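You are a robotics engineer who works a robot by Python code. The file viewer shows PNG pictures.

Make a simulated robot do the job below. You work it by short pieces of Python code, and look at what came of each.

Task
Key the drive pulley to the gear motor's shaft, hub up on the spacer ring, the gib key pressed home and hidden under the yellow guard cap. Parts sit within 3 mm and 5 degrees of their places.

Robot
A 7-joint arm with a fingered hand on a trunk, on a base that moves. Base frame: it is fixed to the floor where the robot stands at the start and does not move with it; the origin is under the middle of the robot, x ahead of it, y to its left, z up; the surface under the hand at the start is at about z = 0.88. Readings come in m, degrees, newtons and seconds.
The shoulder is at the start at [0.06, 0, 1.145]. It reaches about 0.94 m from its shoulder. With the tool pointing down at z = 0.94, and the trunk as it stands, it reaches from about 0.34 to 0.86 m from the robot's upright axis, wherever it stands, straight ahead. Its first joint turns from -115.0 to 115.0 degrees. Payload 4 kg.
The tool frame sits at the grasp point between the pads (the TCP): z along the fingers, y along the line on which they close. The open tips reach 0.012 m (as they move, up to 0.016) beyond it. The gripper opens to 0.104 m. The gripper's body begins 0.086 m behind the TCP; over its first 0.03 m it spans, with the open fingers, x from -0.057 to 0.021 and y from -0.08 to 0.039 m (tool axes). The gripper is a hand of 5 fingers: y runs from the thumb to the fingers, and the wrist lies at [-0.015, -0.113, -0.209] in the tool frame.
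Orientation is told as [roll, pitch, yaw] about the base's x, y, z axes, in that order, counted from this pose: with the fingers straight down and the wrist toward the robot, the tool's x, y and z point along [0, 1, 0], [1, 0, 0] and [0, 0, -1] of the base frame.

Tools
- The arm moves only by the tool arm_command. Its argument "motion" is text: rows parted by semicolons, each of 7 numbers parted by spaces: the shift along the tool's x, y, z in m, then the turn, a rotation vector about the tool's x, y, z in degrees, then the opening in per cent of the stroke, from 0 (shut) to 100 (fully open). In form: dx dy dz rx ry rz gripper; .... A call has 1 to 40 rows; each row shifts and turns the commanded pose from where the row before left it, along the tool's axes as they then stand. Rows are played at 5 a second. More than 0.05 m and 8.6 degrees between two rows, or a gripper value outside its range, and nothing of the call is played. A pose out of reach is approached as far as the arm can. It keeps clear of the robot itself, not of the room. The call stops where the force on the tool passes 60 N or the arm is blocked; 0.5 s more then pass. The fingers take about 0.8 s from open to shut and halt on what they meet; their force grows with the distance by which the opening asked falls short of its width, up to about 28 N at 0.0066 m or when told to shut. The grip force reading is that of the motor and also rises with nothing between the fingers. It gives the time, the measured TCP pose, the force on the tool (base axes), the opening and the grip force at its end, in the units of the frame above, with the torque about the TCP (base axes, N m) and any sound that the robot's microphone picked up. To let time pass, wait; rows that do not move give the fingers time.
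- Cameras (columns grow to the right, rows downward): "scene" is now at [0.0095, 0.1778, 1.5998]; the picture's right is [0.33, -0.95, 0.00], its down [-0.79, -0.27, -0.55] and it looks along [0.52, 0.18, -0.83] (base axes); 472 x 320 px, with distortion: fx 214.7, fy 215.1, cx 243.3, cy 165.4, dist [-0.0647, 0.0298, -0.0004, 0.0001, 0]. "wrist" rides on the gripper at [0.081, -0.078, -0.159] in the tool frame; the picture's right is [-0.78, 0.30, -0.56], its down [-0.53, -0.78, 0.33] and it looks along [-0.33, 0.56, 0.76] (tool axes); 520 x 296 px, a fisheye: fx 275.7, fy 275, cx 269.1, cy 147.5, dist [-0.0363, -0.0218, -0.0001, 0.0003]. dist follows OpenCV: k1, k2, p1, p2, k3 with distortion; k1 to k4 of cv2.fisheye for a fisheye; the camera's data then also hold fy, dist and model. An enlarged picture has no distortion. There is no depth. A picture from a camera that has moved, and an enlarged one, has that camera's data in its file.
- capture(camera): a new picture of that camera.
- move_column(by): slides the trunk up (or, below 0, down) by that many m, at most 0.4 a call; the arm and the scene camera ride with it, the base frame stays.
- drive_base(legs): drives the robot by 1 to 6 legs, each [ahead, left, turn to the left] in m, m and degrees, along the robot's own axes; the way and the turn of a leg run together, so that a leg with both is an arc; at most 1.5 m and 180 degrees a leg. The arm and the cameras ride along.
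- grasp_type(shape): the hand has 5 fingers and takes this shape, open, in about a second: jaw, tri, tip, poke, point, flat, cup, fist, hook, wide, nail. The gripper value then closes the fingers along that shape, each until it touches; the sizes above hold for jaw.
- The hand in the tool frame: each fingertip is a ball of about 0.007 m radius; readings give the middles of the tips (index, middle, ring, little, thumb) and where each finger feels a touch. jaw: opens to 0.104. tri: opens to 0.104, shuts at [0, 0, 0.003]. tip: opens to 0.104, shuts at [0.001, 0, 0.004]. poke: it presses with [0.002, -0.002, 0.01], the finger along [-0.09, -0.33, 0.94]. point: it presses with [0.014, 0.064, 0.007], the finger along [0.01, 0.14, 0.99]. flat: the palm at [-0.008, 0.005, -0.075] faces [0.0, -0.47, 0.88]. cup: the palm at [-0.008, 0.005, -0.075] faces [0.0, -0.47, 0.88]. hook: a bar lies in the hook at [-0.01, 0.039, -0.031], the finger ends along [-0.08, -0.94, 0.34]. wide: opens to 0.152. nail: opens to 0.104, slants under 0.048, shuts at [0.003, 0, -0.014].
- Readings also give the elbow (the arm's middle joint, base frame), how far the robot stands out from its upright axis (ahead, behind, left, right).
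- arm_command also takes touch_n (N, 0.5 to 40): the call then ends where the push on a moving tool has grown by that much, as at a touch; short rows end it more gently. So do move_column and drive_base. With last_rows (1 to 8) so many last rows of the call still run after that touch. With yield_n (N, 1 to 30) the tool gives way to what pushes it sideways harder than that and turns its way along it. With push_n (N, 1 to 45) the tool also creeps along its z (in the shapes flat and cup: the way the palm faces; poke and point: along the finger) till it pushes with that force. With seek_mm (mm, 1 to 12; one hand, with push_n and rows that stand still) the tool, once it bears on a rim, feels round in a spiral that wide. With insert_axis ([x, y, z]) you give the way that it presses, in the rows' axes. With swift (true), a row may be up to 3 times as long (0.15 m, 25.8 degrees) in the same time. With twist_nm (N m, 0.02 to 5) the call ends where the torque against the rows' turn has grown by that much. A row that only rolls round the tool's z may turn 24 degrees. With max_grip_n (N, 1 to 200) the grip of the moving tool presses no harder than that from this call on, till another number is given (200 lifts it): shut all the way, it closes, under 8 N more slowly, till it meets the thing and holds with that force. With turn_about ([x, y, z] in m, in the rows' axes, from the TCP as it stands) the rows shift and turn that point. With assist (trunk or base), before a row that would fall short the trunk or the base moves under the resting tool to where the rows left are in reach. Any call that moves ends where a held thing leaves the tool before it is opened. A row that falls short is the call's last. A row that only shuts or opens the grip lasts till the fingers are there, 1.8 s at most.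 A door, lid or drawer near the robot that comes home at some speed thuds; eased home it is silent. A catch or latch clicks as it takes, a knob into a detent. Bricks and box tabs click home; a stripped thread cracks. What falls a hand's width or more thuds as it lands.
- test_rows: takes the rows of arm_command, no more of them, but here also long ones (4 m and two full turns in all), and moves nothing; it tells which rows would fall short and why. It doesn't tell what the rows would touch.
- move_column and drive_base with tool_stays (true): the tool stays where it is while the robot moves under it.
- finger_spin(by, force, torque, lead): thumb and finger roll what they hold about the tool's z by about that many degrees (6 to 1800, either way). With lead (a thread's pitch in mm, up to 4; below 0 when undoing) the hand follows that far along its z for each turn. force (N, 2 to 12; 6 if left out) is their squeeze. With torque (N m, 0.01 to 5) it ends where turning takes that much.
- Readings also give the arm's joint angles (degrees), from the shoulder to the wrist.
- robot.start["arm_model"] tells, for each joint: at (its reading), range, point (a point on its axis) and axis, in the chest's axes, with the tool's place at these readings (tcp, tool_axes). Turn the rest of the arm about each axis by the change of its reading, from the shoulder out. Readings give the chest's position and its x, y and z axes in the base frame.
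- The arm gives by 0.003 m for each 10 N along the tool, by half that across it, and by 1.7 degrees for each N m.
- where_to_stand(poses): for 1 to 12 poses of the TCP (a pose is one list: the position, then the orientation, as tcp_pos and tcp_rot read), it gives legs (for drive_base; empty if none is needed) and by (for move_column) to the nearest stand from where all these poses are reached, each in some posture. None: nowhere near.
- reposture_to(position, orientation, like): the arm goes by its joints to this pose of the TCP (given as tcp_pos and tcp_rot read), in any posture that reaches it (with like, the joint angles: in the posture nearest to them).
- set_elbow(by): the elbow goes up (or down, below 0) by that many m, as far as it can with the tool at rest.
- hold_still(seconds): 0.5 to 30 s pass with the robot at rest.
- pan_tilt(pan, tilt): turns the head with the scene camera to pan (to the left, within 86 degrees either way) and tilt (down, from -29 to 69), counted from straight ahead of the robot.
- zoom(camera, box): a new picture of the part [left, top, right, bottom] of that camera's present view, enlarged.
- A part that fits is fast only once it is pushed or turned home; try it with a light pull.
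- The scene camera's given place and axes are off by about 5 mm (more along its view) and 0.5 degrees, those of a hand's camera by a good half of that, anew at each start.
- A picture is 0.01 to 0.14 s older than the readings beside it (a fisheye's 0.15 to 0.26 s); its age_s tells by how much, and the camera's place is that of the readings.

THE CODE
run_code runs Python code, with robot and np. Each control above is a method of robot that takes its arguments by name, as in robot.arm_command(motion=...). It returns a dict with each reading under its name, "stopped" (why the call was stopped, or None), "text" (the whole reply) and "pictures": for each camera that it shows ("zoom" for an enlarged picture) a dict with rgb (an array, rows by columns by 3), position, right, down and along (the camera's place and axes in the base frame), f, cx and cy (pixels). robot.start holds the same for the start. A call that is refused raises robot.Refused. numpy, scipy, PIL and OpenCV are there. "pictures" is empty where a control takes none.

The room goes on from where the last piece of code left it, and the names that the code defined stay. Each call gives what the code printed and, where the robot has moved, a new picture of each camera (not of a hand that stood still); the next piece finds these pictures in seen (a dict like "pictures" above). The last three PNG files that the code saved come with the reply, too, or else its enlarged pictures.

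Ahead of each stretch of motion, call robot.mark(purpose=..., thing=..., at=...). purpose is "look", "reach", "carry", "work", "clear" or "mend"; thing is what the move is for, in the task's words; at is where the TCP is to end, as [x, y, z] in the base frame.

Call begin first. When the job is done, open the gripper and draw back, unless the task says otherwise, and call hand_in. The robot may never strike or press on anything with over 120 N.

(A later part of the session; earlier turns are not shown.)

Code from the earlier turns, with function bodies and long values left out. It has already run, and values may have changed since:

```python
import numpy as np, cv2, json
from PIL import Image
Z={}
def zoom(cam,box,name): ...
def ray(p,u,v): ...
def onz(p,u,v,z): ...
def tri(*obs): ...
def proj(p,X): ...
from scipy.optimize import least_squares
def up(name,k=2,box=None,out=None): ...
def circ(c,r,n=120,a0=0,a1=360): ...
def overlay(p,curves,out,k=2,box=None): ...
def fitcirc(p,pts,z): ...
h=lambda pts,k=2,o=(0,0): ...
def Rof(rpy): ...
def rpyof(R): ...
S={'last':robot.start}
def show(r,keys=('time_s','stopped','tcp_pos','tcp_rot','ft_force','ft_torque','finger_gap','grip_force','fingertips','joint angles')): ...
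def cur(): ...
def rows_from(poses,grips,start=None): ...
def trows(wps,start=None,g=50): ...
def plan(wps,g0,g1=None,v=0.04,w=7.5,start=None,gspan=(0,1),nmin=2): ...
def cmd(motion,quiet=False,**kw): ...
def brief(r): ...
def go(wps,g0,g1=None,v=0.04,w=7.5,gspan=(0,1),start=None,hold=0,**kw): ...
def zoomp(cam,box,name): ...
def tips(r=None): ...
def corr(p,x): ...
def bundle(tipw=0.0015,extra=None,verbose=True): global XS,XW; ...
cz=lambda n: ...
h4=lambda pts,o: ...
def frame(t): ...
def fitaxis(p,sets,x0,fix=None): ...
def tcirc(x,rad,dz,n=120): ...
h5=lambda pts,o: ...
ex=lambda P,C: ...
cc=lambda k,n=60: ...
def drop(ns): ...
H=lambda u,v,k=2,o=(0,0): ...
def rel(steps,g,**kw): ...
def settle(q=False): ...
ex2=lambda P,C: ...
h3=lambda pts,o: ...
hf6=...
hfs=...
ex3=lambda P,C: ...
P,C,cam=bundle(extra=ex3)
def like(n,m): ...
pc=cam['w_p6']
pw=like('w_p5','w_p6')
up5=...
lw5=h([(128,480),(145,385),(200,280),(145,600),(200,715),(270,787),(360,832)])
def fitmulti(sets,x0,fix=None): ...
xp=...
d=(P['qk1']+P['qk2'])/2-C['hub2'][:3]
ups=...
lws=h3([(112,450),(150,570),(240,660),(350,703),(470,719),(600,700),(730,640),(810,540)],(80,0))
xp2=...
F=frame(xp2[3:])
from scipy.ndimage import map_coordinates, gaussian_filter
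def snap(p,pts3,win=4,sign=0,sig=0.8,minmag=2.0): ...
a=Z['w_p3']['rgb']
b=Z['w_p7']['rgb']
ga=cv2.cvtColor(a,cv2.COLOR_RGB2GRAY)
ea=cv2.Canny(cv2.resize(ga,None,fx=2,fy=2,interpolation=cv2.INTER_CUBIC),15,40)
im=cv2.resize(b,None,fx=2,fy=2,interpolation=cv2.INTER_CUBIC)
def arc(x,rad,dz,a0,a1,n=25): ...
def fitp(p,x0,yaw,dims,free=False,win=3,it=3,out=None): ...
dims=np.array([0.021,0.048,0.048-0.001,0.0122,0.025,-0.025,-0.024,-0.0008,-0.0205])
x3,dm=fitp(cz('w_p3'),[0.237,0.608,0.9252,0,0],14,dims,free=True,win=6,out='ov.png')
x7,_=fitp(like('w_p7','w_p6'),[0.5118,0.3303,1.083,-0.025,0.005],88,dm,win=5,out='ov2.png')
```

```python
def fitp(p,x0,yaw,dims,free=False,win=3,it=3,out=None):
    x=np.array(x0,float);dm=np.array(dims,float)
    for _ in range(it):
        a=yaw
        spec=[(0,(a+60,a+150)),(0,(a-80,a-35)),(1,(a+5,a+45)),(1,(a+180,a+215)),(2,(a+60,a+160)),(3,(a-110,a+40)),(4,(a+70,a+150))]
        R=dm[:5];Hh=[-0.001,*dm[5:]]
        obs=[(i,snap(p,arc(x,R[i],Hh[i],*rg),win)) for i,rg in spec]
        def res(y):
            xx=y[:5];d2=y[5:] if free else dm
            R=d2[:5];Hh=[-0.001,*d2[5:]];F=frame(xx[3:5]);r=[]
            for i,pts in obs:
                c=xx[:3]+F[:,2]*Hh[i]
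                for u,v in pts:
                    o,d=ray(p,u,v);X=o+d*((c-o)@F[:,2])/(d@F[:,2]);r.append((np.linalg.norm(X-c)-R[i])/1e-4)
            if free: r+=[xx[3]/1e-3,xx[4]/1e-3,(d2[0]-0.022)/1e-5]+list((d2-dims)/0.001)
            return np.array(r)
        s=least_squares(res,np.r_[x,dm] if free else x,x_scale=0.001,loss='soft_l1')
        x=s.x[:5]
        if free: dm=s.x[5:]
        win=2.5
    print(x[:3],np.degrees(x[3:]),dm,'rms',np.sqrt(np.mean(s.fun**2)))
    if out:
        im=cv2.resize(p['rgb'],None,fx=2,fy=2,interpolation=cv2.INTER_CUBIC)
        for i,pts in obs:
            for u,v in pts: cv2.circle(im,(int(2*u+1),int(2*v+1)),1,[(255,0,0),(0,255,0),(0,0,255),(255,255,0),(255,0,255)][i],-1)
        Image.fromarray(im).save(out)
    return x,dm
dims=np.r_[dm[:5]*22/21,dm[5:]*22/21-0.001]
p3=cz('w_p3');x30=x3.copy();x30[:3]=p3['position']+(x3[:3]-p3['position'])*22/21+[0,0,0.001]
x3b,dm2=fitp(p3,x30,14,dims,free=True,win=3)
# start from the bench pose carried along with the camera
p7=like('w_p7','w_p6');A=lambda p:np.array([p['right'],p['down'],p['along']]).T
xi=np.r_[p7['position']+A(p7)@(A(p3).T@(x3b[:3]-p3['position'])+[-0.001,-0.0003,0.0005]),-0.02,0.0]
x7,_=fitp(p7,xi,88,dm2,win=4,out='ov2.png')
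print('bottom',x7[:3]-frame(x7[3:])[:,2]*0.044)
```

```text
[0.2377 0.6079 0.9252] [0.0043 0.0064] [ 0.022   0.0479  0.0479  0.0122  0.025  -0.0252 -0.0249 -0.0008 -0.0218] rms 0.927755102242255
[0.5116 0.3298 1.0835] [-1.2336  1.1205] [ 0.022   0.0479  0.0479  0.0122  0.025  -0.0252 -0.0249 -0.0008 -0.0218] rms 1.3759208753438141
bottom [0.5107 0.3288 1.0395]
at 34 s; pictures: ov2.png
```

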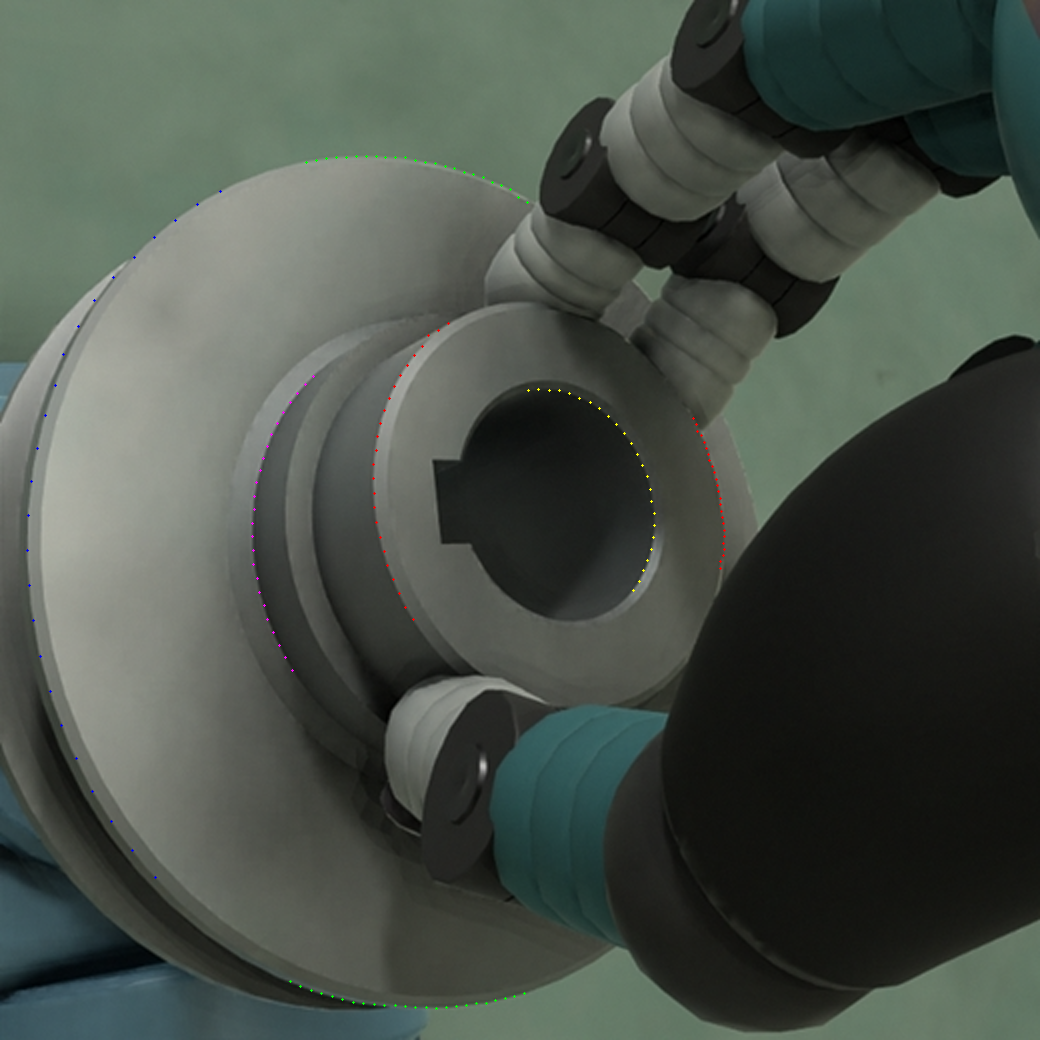

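```python
r=rel([(-0.0005,0,-0.004,0.7,-0.45,0.7),(-0.0004,0,-0.004,0.7,-0.45,0.7)]+[(0,0,-0.003)]*7,20,touch_n=6)
```

```text
time_s: 36.7
tcp_pos: [0.5132, 0.3277, 1.0504]
tcp_rot: [-0.7, -1.4, 89.2]
ft_force: [0.6, 0.7, -10.3]
ft_torque: [-0.01, -0.03, -0.04]
finger_gap: 0.0321
grip_force: 27.9
fingertips: [[0.0087, 0.0261, 0.0042], [-0.0081, 0.0258, 0.0036], [-0.0249, -0.0037, -0.066], [-0.0367, -0.005, -0.0716], [0.0005, -0.0246, 0.0027]]
touch: [[0.0072, 0.0223, 0.0043], [-0.0065, 0.0211, 0.0025], -, -, [0.0003, -0.0203, 0.003]]
joint angles: [-1.1, 39.3, 34.9, 84.8, 17.9, 43.4, -74.8]
joints allow a turn about the tool's z of: [200.0, -100.0]
at 37 s; pictures: scene, wrist
```

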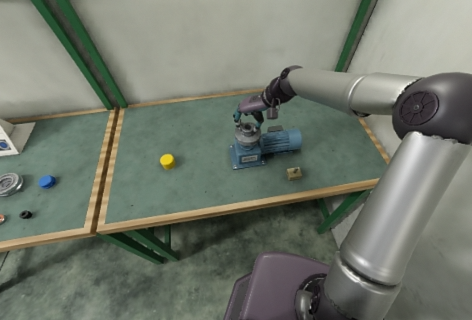

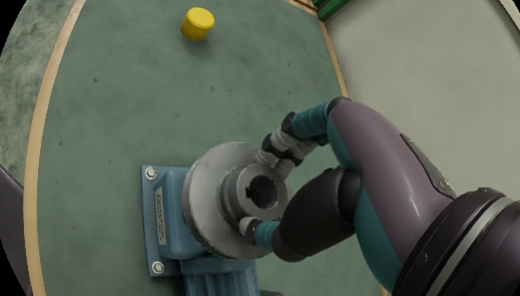

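```python
r=rel([(0.0001,0.0002,-0.005)]+[(0,0,-0.005)]*3+[(0,0,-0.003)]*2,20,touch_n=6,quiet=True);print(r['stopped'],r['ft_force'])
settle()
p=zoomp('wrist',[235,165,287,217],'w_k1')
p=zoomp('scene',[234,122,262,150],'s_k1')
up('w_k1',2);up('s_k1',3,box=[90,0,390,300])
```

```text
None [2.3, -0.8, -9.4]
time_s: 38.9
tcp_pos: [0.512, 0.3292, 1.0257]
tcp_rot: [-0.7, -1.3, 89.2]
ft_force: [3.2, -1.4, -9.2]
mean force: [2.24, -0.83, -9.05]
ft_torque: [-0.06, -0.01, 0.0]
finger_gap: 0.0319
grip_force: 27.8
fingertips: [[0.0087, 0.0261, 0.0042], [-0.0081, 0.0258, 0.0036], [-0.0249, -0.0037, -0.066], [-0.0367, -0.005, -0.0716], [0.0005, -0.0246, 0.0027]]
touch: [[0.007, 0.0216, 0.0041], [-0.0067, 0.0208, 0.0027], -, -, [0.0011, -0.0207, 0.0031]]
joint angles: [-1.1, 41.8, 35.0, 85.9, 17.6, 40.4, -76.3]
w_k1 {'position': array([0.428 , 0.2478, 1.1813]), 'right': array([0.7715, 0.2723, 0.5749]), 'down': array([ 0.5292, -0.7763, -0.3426]), 'along': array([ 0.353 ,  0.5686, -0.743 ]), 'f': 1939.9, 'cx': 318.6, 'cy': -54.6, 'age_s': 0.201, 'rgb': (520, 520, 3)}
s_k1 {'position': array([0.0127, 0.1787, 1.5997]), 'right': array([ 0.3249, -0.9457,  0.0006]), 'down': array([-0.7903, -0.2718, -0.5491]), 'along': array([ 0.5195,  0.178 , -0.8357]), 'f': 2445.6, 'cx': 182.2, 'cy': 494.4, 'age_s': 0.047, 'rgb': (319, 472, 3)}
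at 39 s; pictures: scene, wrist, s_k1.png, w_k1_u.png, s_k1_u.png
```

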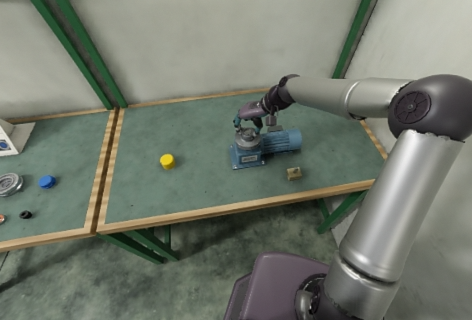

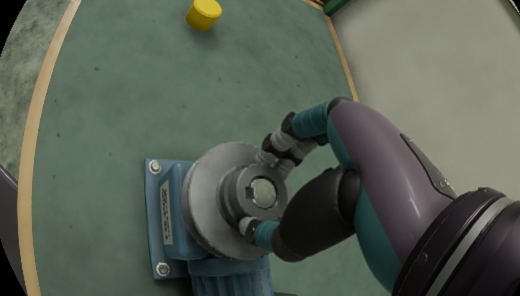

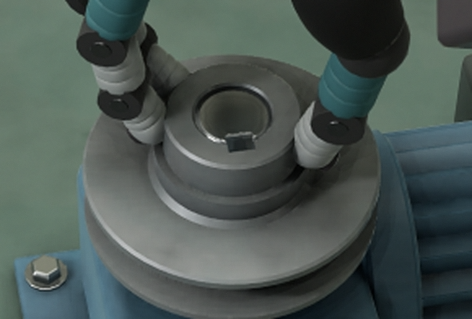

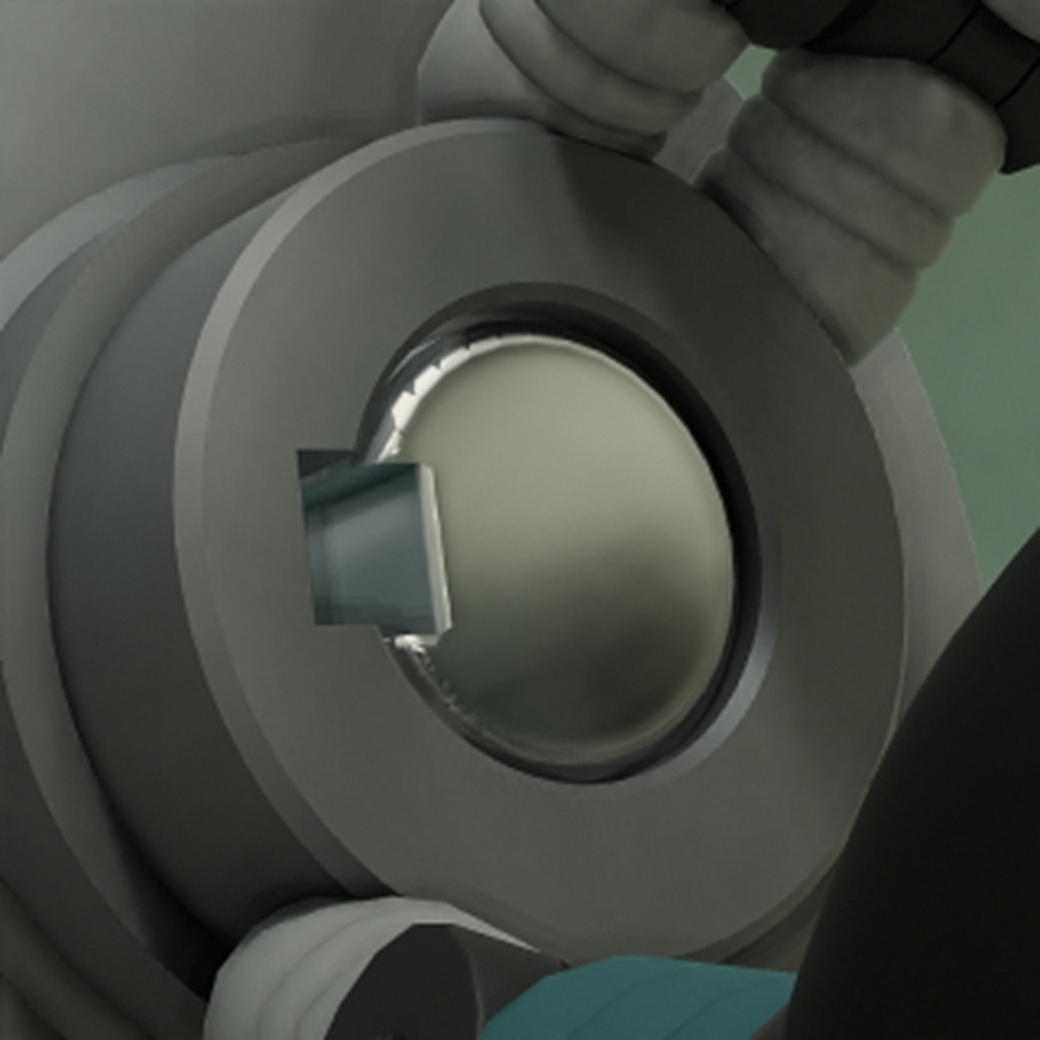

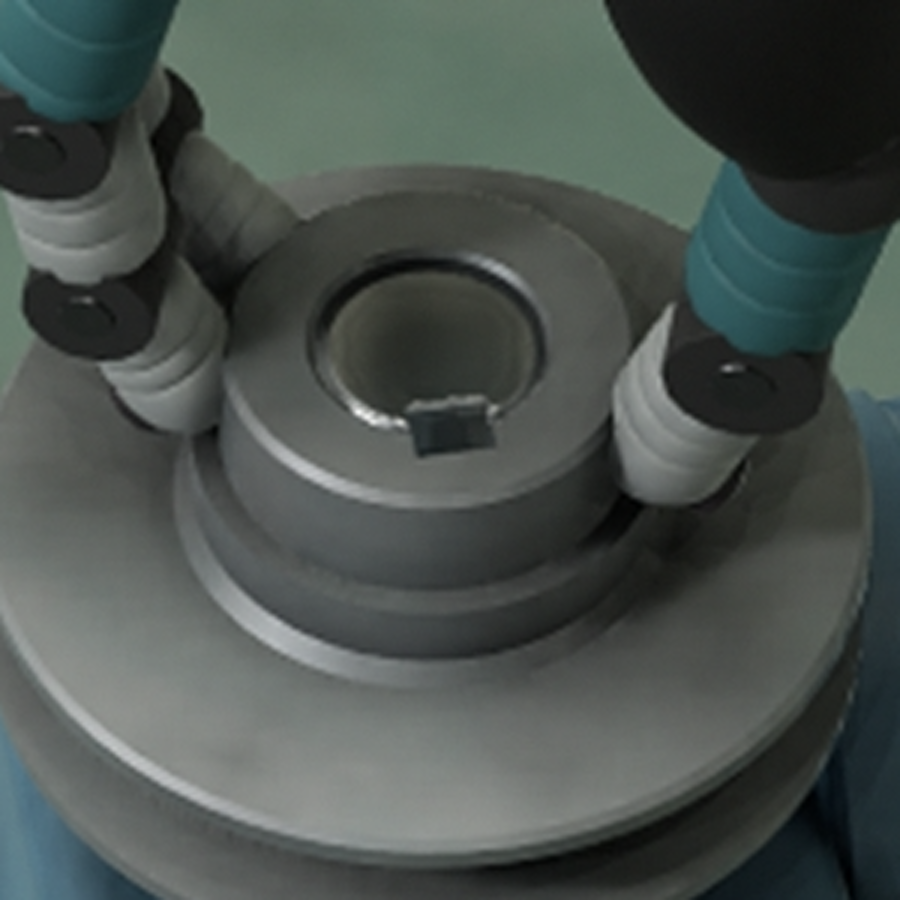

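```python
pk=cz('w_k1')
hfk=h([(205,480),(218,360),(280,240),(380,158),(490,132),(660,172),(790,290),(870,425),(904,600),(885,740),(820,860),(710,940),(470,915),(350,845),(260,725),(215,590)])
best=min(((abs(fitcirc(pk,hfk,z)[0][2]-0.021),z) for z in np.arange(1.015,1.04,0.0002)));zh=best[1];ch,e=fitcirc(pk,hfk,zh);print(zh,ch,e)
K=np.array([onz(pk,*q,zh) for q in h([(297,450),(314,625),(355,450),(378,627)])])
ang=lambda d:np.degrees(np.arctan2(d[1],d[0]))%360
print('pulley keyway',ang(K[:2].mean(0)[:2]-ch[:2]),ang(K[1]-K[0])-90,np.linalg.norm(K[1]-K[0]))
sf=h([(392,410),(440,362),(530,334),(620,365),(695,445),(734,570),(720,670),(665,742),(590,765),(510,745),(450,690)])
for dz in (0,-0.001,-0.002,-0.003):
    cs,e=fitcirc(pk,sf,zh+dz);K2=np.array([onz(pk,*q,zh+dz-0.0003) for q in h([(418,463),(439,636)])])
    print(dz,cs,e,'shaft keyway',ang(K2.mean(0)[:2]-cs[:2]),ang(K2.mean(0)[:2]-ch[:2]),ang(K2[1]-K2[0])-90,np.linalg.norm(K2[1]-K2[0]),np.linalg.norm(K2.mean(0)[:2]-cs[:2]))
    n=np.array([-np.sin(np.radians(209)),np.cos(np.radians(209)),0]);print('  lateral',(K-K[:2].mean(0))@n,(K2-K[:2].mean(0))@n)
up('w_k1',6,box=[125,200,255,345])
```

```text
1.0259999999999987 [0.5115 0.3299 0.021 ] 0.0007022814681676044
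pulley keyway 209.38519110338936 208.08939115336614 0.008420664970604032
0 [0.511  0.3289 0.0108] 0.0005255180651695373 shaft keyway 209.29699024510415 213.92530447780072 209.02328626555737 0.00850540029453995 0.0076443784305066645
  lateral [-0.0042  0.0042 -0.0042  0.0044] [-0.0036  0.0049]
-0.001 [0.5115 0.3294 0.0109] 0.0005288633774729202 shaft keyway 209.2998346856905 212.8750629986881 209.02328626555743 0.008559440278262121 0.00769432134111141
  lateral [-0.0042  0.0042 -0.0042  0.0044] [-0.0038  0.0047]
-0.002 [0.512  0.3299 0.011 ] 0.0005322086897880107 shaft keyway 209.30264243848868 211.62714264588604 209.02328626555732 0.00861348026198434 0.007744264270429041
  lateral [-0.0042  0.0042 -0.0042  0.0044] [-0.0041  0.0045]
-0.003 [0.5126 0.3305 0.011 ] 0.0005355540021378877 shaft keyway 209.30541420861553 210.12153658067894 209.02328626555737 0.00866752024570651 0.007794207218084631
  lateral [-0.0042  0.0042 -0.0042  0.0044] [-0.0043  0.0044]
at 39 s; pictures: w_k1_u.png
```

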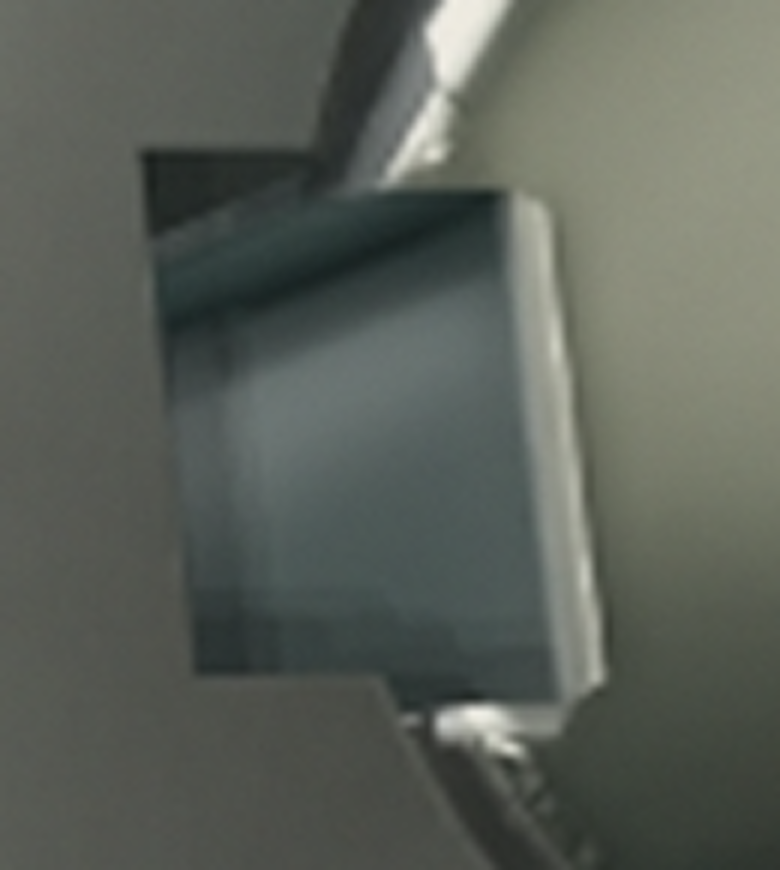

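```python
def snapfit(p,c,r,z,arcs,win=5,it=3,sign=0):
    c=np.array(c[:2],float)
    for _ in range(it):
        pts=sum([snap(p,circ([c[0],c[1],z],r,30,a0,a1),win,sign) for a0,a1 in arcs],[])
        Q=np.array([onz(p,u,v,z) for u,v in pts])[:,:2]
        s=least_squares(lambda x:(np.linalg.norm(Q-x[:2],axis=1)-x[2])/5e-5,[*c,r],loss='cauchy',x_scale=1e-3)
        c,r=s.x[:2],s.x[2];win=3
    return c,r,np.median(np.abs(s.fun))*5e-5,pts
def dots(p,sets,out,k=2):
    im=cv2.resize(p['rgb'],None,fx=k,fy=k,interpolation=cv2.INTER_CUBIC)
    for i,pts in enumerate(sets):
        for u,v in pts: cv2.circle(im,(int(k*(u+.5)),int(k*(v+.5))),1,[(255,0,0),(0,255,0),(0,128,255),(255,255,0),(255,0,255)][i%5],-1)
    Image.fromarray(im).save(out)
a=snapfit(pk,ch,0.0221,zh-0.001,[(130,240),(-10,55)],win=5);print(a[:3])
b=snapfit(pk,ch,0.013,zh,[(60,185),(235,290)],win=4);print(b[:3])
c_=snapfit(pk,[0.5118,0.3297],0.0109,zh-0.0017,[(-30,150)],win=4);print(c_[:3])
K=np.array([onz(pk,*q,zh) for q in h([(139,150),(196,676),(314,151),(384,678)],6,(125,200))])
for cen in (a[0],b[0]): print('pulley keyway',ang(K[:2].mean(0)[:2]-cen),ang(K[2:].mean(0)[:2]-cen))
print(ang(K[1]-K[0])-90,ang(K[0]-K[2]),ang(K[1]-K[3]))
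K2=np.array([onz(pk,*q,zh-0.002) for q in h([(507,191),(561,704)],6,(125,200))]);print('shaft',ang(K2[1]-K2[0])-90,ang(K2.mean(0)[:2]-c_[0]))
dots(pk,[a[3],b[3],c_[3]],'ov.png')
```

```text
(array([0.5115, 0.3297]), np.float64(0.022117134940484104), np.float64(3.6244257219777976e-05))
(array([0.5112, 0.3299]), np.float64(0.012772429269864577), np.float64(3.9511821080851633e-05))
(array([0.5118, 0.3297]), np.float64(0.010900261544532412), np.float64(3.0740533565869886e-05))
pulley keyway 208.54769947796723 208.7802565632111
pulley keyway 209.68841807615252 210.2452772833037
208.83219691374387 208.6166162734617 206.85794702609033
shaft 207.93603573697203 208.78702687563458
at 39 s; pictures: ov.png
```

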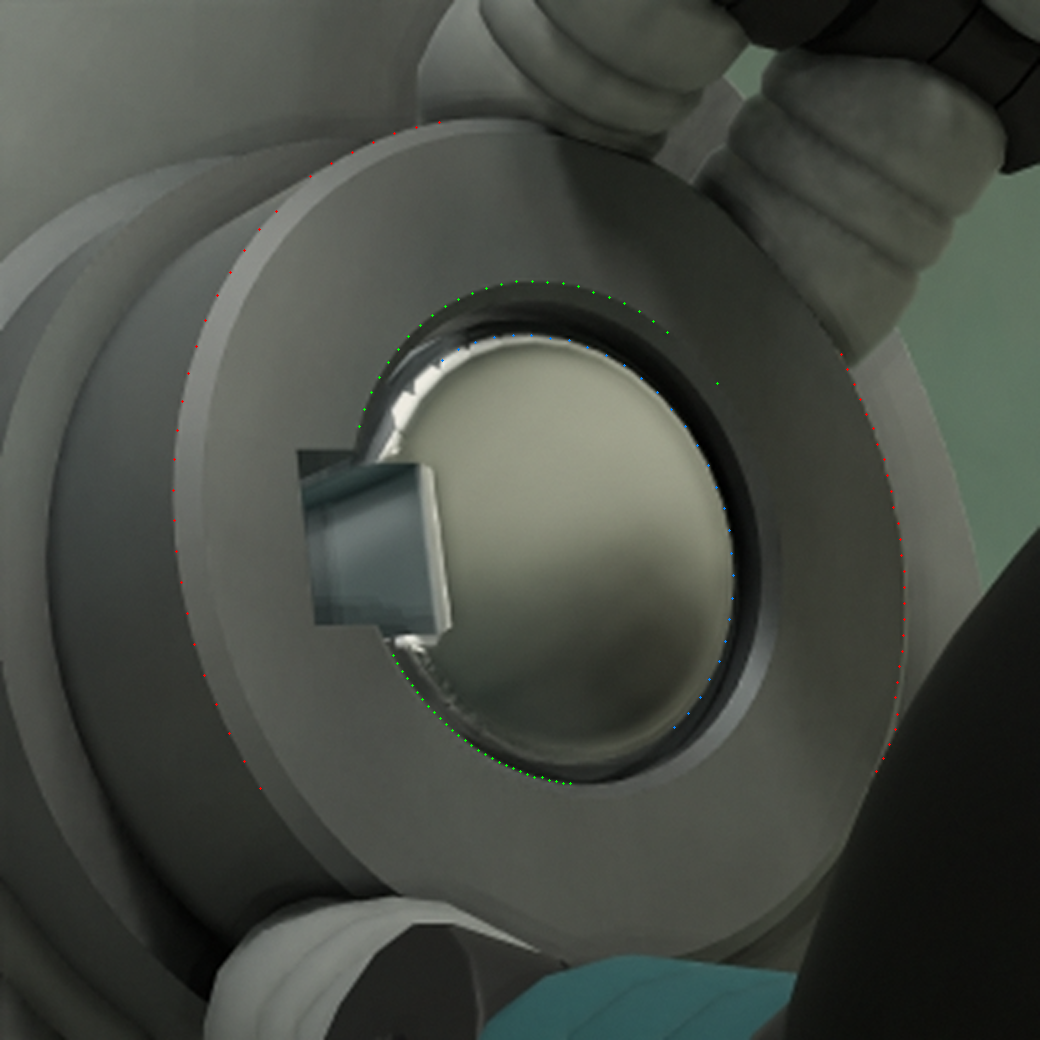

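```python
r=rel([(0.0005,-0.0002,-0.001)]+[(0,0,-0.001)]*8,20,touch_n=9)
p=zoomp('wrist',[235,165,287,217],'w_k2')
```

```text
time_s: 41.0
tcp_pos: [0.5136, 0.3301, 1.0242]
tcp_rot: [-0.6, -1.3, 89.2]
ft_force: [0.3, 1.1, -6.3]
ft_torque: [-0.04, 0.02, 0.01]
finger_gap: 0.0318
grip_force: 28.0
fingertips: [[0.0087, 0.0261, 0.0042], [-0.0079, 0.0256, 0.0036], [-0.0249, -0.0037, -0.066], [-0.0367, -0.005, -0.0716], [0.0009, -0.0252, 0.0029]]
touch: [[0.0063, 0.022, 0.0038], [-0.0073, 0.0209, 0.0025], -, -, [0.0019, -0.0207, 0.003]]
joint angles: [-1.2, 42.2, 34.9, 85.5, 17.4, 40.6, -76.3]
joints allow a turn about the tool's z of: [210.0, -100.0]
stopped in row 8: the force on the tool changed by as much as was asked; the commanded pose now lies on the row's line, as far along as the tool got
w_k2 {'position': array([0.4288, 0.2477, 1.1802]), 'right': array([0.7733, 0.2748, 0.5714]), 'down': array([ 0.5289, -0.7766, -0.3424]), 'along': array([ 0.3497,  0.567 , -0.7458]), 'f': 1939.9, 'cx': 318.6, 'cy': -54.6, 'age_s': 0.206, 'rgb': (520, 520, 3)}
at 41 s; pictures: scene, wrist, w_k2.png
```

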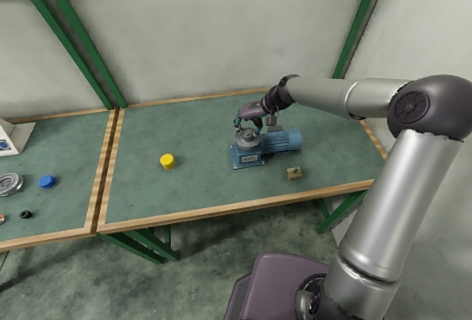

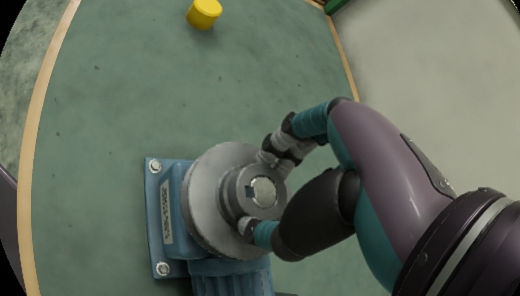

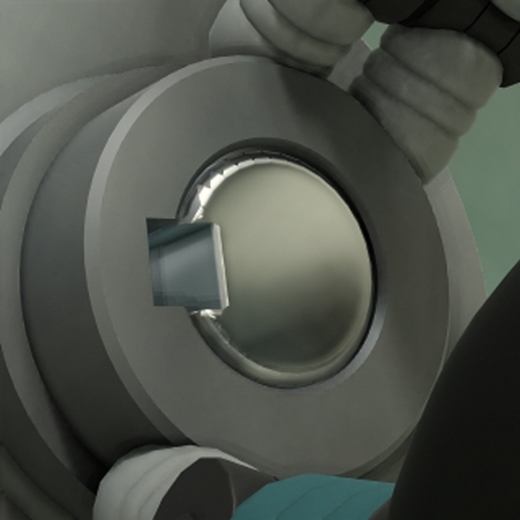

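```python
robot.mark(purpose='clear',thing='drive pulley',at=[0.5136,0.33,1.075])
r=rel([(0,0,-0.001),(0,0,0),(0,0,0),(0,0,0)],[20,36,46,56],quiet=True);print(r['finger_gap'],r['tcp_pos'],r['ft_force'])
p=zoomp('wrist',[235,165,287,217],'w_k3')
```

```text
0.0584 [0.5126, 0.3298, 1.0234] [0.0, 0.5, 0.2]
w_k3 {'position': array([0.4282, 0.248 , 1.1795]), 'right': array([0.7737, 0.2704, 0.5729]), 'down': array([ 0.5268, -0.777 , -0.3447]), 'along': array([ 0.352 ,  0.5685, -0.7436]), 'f': 1939.9, 'cx': 318.6, 'cy': -54.6, 'age_s': 0.215, 'rgb': (520, 520, 3)}
at 43 s; pictures: scene, wrist, w_k3.png
```

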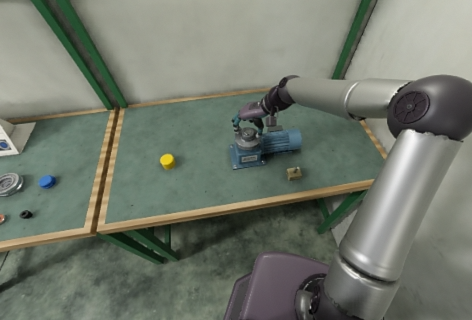

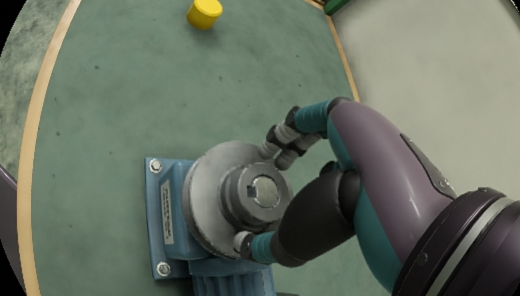

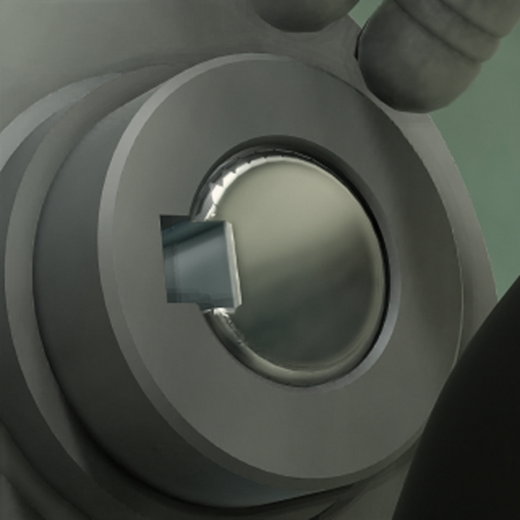

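```python
pk=cz('w_k3')
zh=1.0245
a=snapfit(pk,[0.5116,0.3298],0.0221,zh-0.001,[(60,290),(-40,20)],win=8,it=4);print(a[:3])
c_=snapfit(pk,a[0],0.0109,zh-0.0004,[(-50,140)],win=5);print(c_[:3])
dots(pk,[a[3],c_[3]],'ov.png')
up('w_k3',6,box=[135,195,265,340])
p=zoomp('scene',[238,125,258,143],'s_k3');up('s_k3',2)
```

```text
(array([0.5121, 0.3308]), np.float64(0.022162567266814592), np.float64(1.9965001506271063e-05))
(array([0.5122, 0.3306]), np.float64(0.011196435264674993), np.float64(3.718228874430209e-05))
s_k3 {'position': array([0.0113, 0.1783, 1.5997]), 'right': array([ 0.325 , -0.9457,  0.0006]), 'down': array([-0.7898, -0.2718, -0.5499]), 'along': array([ 0.5202,  0.1783, -0.8352]), 'f': 3198.9, 'cx': 165.7, 'cy': 626.9, 'age_s': 0.027, 'rgb': (319, 472, 3)}
at 43 s; pictures: w_k3_u.png, s_k3.png, s_k3_u.png
```

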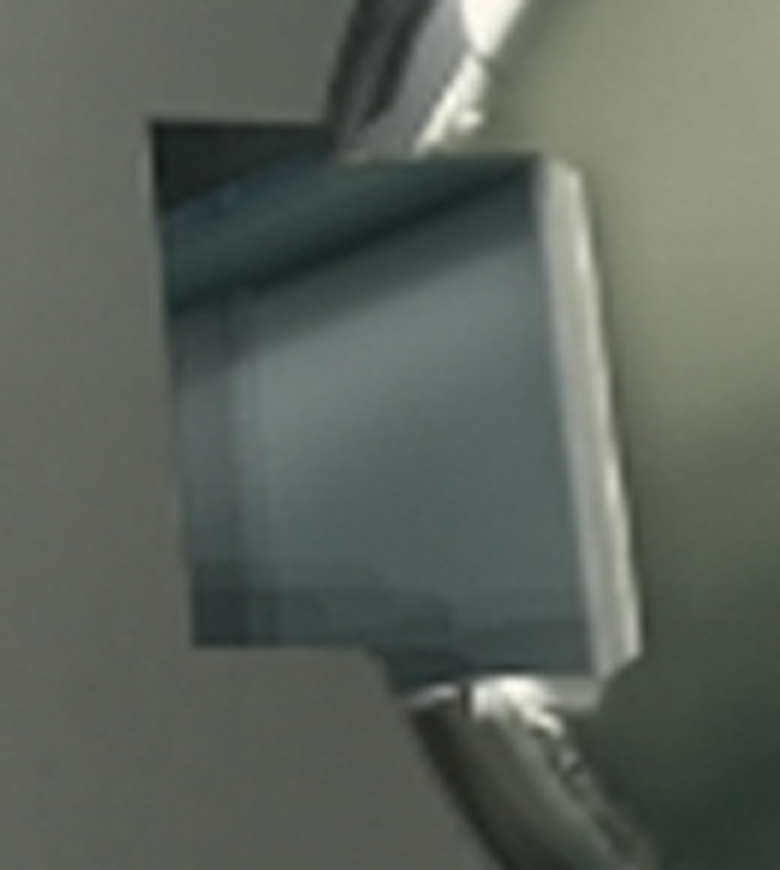

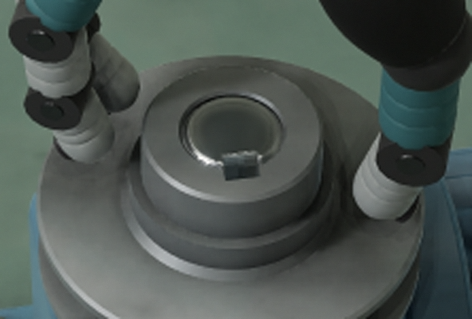

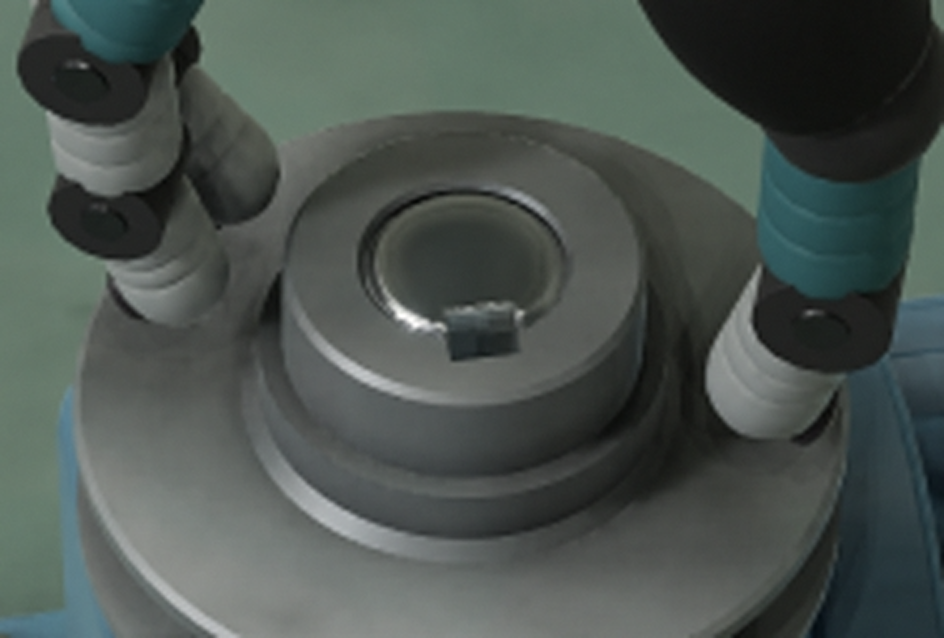

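```python
K=np.array([onz(pk,*q,zh) for q in h([(149,119),(194,646),(327,123),(375,651)],6,(135,195))])
print('pulley',ang(K[:2].mean(0)[:2]-a[0]),ang(K[2:].mean(0)[:2]-a[0]),ang(K[1]-K[0])-90,ang(K[0]-K[2]),ang(K[1]-K[3]))
n=np.array([-np.sin(np.radians(209)),np.cos(np.radians(209)),0]);m_=np.array([np.cos(np.radians(209)),np.sin(np.radians(209)),0])
c3=np.r_[a[0],zh]
print((K-c3)@n,(K-c3)@m_)
for dz in (0,-0.0005,-0.001,-0.0015):
    K2=np.array([onz(pk,*q,zh+dz) for q in h([(540,156),(595,674),(415,156),(470,678)],6,(135,195))])
    print(dz,(K2-c3)@n,(K2-c3)@m_,ang(K2[1]-K2[0])-90)
ps=cz('s_k3')
Ks=np.array([onz(ps,*q,zh) for q in h([(450,361),(520,353),(446,335),(516,328),(444,313),(514,307)])]);print((Ks-Ks[:2].mean(0))@n)
Image.fromarray(cv2.resize(np.clip(Z['s_k3']['rgb'][135:195,205:280].astype(float)*1.8,0,255).astype(np.uint8),None,fx=12,fy=12,interpolation=cv2.INTER_CUBIC)).save('ov.png')
```

```text
pulley 207.0649014435598 207.09980361123613 206.99788761260805 207.81996013343078 206.05756185735777
[-0.0048  0.0037 -0.0047  0.0039] [0.0154 0.0157 0.0121 0.0124]
0 [-0.0041  0.0044 -0.0042  0.0044] [0.008  0.0082 0.0104 0.0106] 207.61714982540587
-0.0005 [-0.0043  0.0043 -0.0043  0.0043] [0.0077 0.0079 0.0101 0.0103] 207.61714982540587
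-0.001 [-0.0044  0.0042 -0.0044  0.0042] [0.0073 0.0075 0.0098 0.01  ] 207.61714982540525
-0.0015 [-0.0045  0.0041 -0.0045  0.0041] [0.007  0.0072 0.0094 0.0096] 207.6171498254053
[-0.0042  0.0042 -0.0039  0.0045 -0.0035  0.005 ]
at 43 s; pictures: ov.png
```

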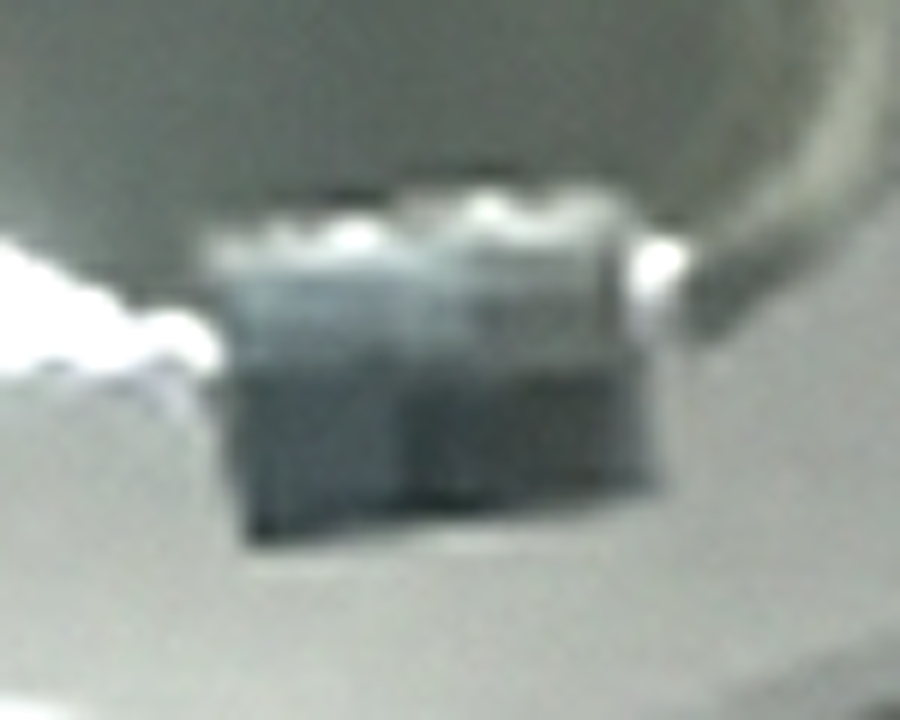

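```python
KEY=np.array([0.4795,0.1293,0.9363])
robot.mark(purpose='reach',thing='gib key',at=[0.4795,0.1293,0.934])
p0,Rc=cur()
r=go([((p0[0],p0[1],1.055),(0,0,89)),((0.50,0.27,1.075),(0,0,70)),((0.482,0.15,1.03),(0,0,34)),((0.4795,0.1293,0.98),(0,0,29))],56,70,w=8,quiet=True);print(r['stopped'])
r=robot.grasp_type(shape='tip');S['last']=r;brief(r)
p=zoomp('wrist',[180,150,290,260],'w_y1')
```

```text
rows 11
None
time_s: 46.6
tcp_pos: [0.4816, 0.1296, 0.9795]
tcp_rot: [0.2, -0.3, 29.4]
ft_force: [0.5, -0.1, -0.9]
ft_torque: [0.0, -0.03, -0.01]
finger_gap: 0.09
grip_force: 0.0
fingertips: [[-0.0002, 0.0586, 0.0019], [-0.0089, -0.0028, -0.0431], [-0.0246, -0.0073, -0.0558], [-0.0363, -0.0083, -0.0627], [-0.0002, -0.0592, 0.0005]]
joint angles: [17.5, 24.2, 31.4, 122.8, 33.2, 1.3, -54.5]
w_y1 {'position': array([0.3717, 0.1603, 1.1381]), 'right': array([ 0.6377, -0.5344,  0.5547]), 'down': array([-0.4153, -0.8451, -0.3366]), 'along': array([ 0.6486, -0.0157, -0.761 ]), 'f': 1159.6, 'cx': 422.2, 'cy': -10.6, 'age_s': 0.193, 'rgb': (520, 520, 3)}
at 47 s; pictures: scene, wrist, w_y1.png
```

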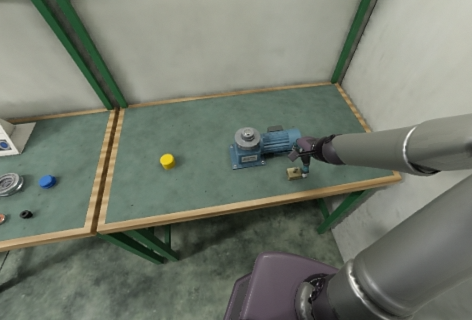

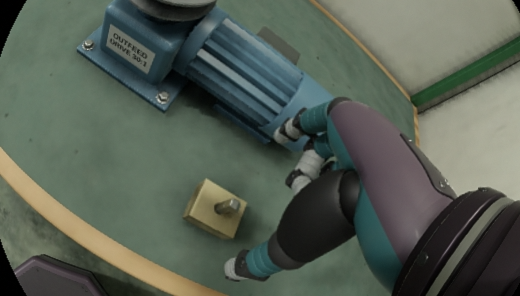

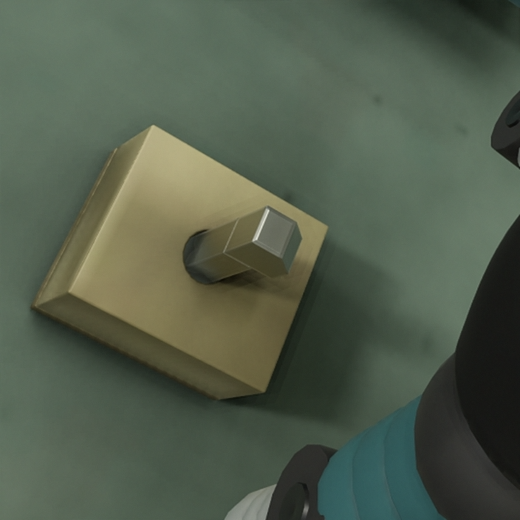

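```python
p=zoomp('wrist',[205,185,250,230],'w_y2')
p=zoomp('scene',[280,160,310,185],'s_y2')
p=zoomp('scene',[234,122,262,150],'s_k4')
up('w_y2',2);up('w_y1',2);up('s_k4',2)
```

```text
w_y2 {'position': array([0.3718, 0.1603, 1.1381]), 'right': array([ 0.6378, -0.5344,  0.5546]), 'down': array([-0.4153, -0.8451, -0.3366]), 'along': array([ 0.6486, -0.0156, -0.7611]), 'f': 1939.9, 'cx': 566.0, 'cy': -181.5, 'age_s': 0.195, 'rgb': (520, 520, 3)}
s_y2 {'position': array([0.0104, 0.1775, 1.5998]), 'right': array([ 0.325 , -0.9457,  0.0003]), 'down': array([-0.7895, -0.2715, -0.5505]), 'along': array([ 0.5206,  0.1787, -0.8349]), 'f': 2729.4, 'cx': -424.3, 'cy': 68.5, 'age_s': 0.016, 'rgb': (319, 472, 3)}
s_k4 {'position': array([0.0104, 0.1775, 1.5998]), 'right': array([ 0.325 , -0.9457,  0.0003]), 'down': array([-0.7895, -0.2715, -0.5505]), 'along': array([ 0.5206,  0.1787, -0.8349]), 'f': 2445.6, 'cx': 182.2, 'cy': 494.4, 'age_s': 0.036, 'rgb': (319, 472, 3)}
at 49 s; pictures: w_y2_u.png, w_y1_u.png, s_k4_u.png
```

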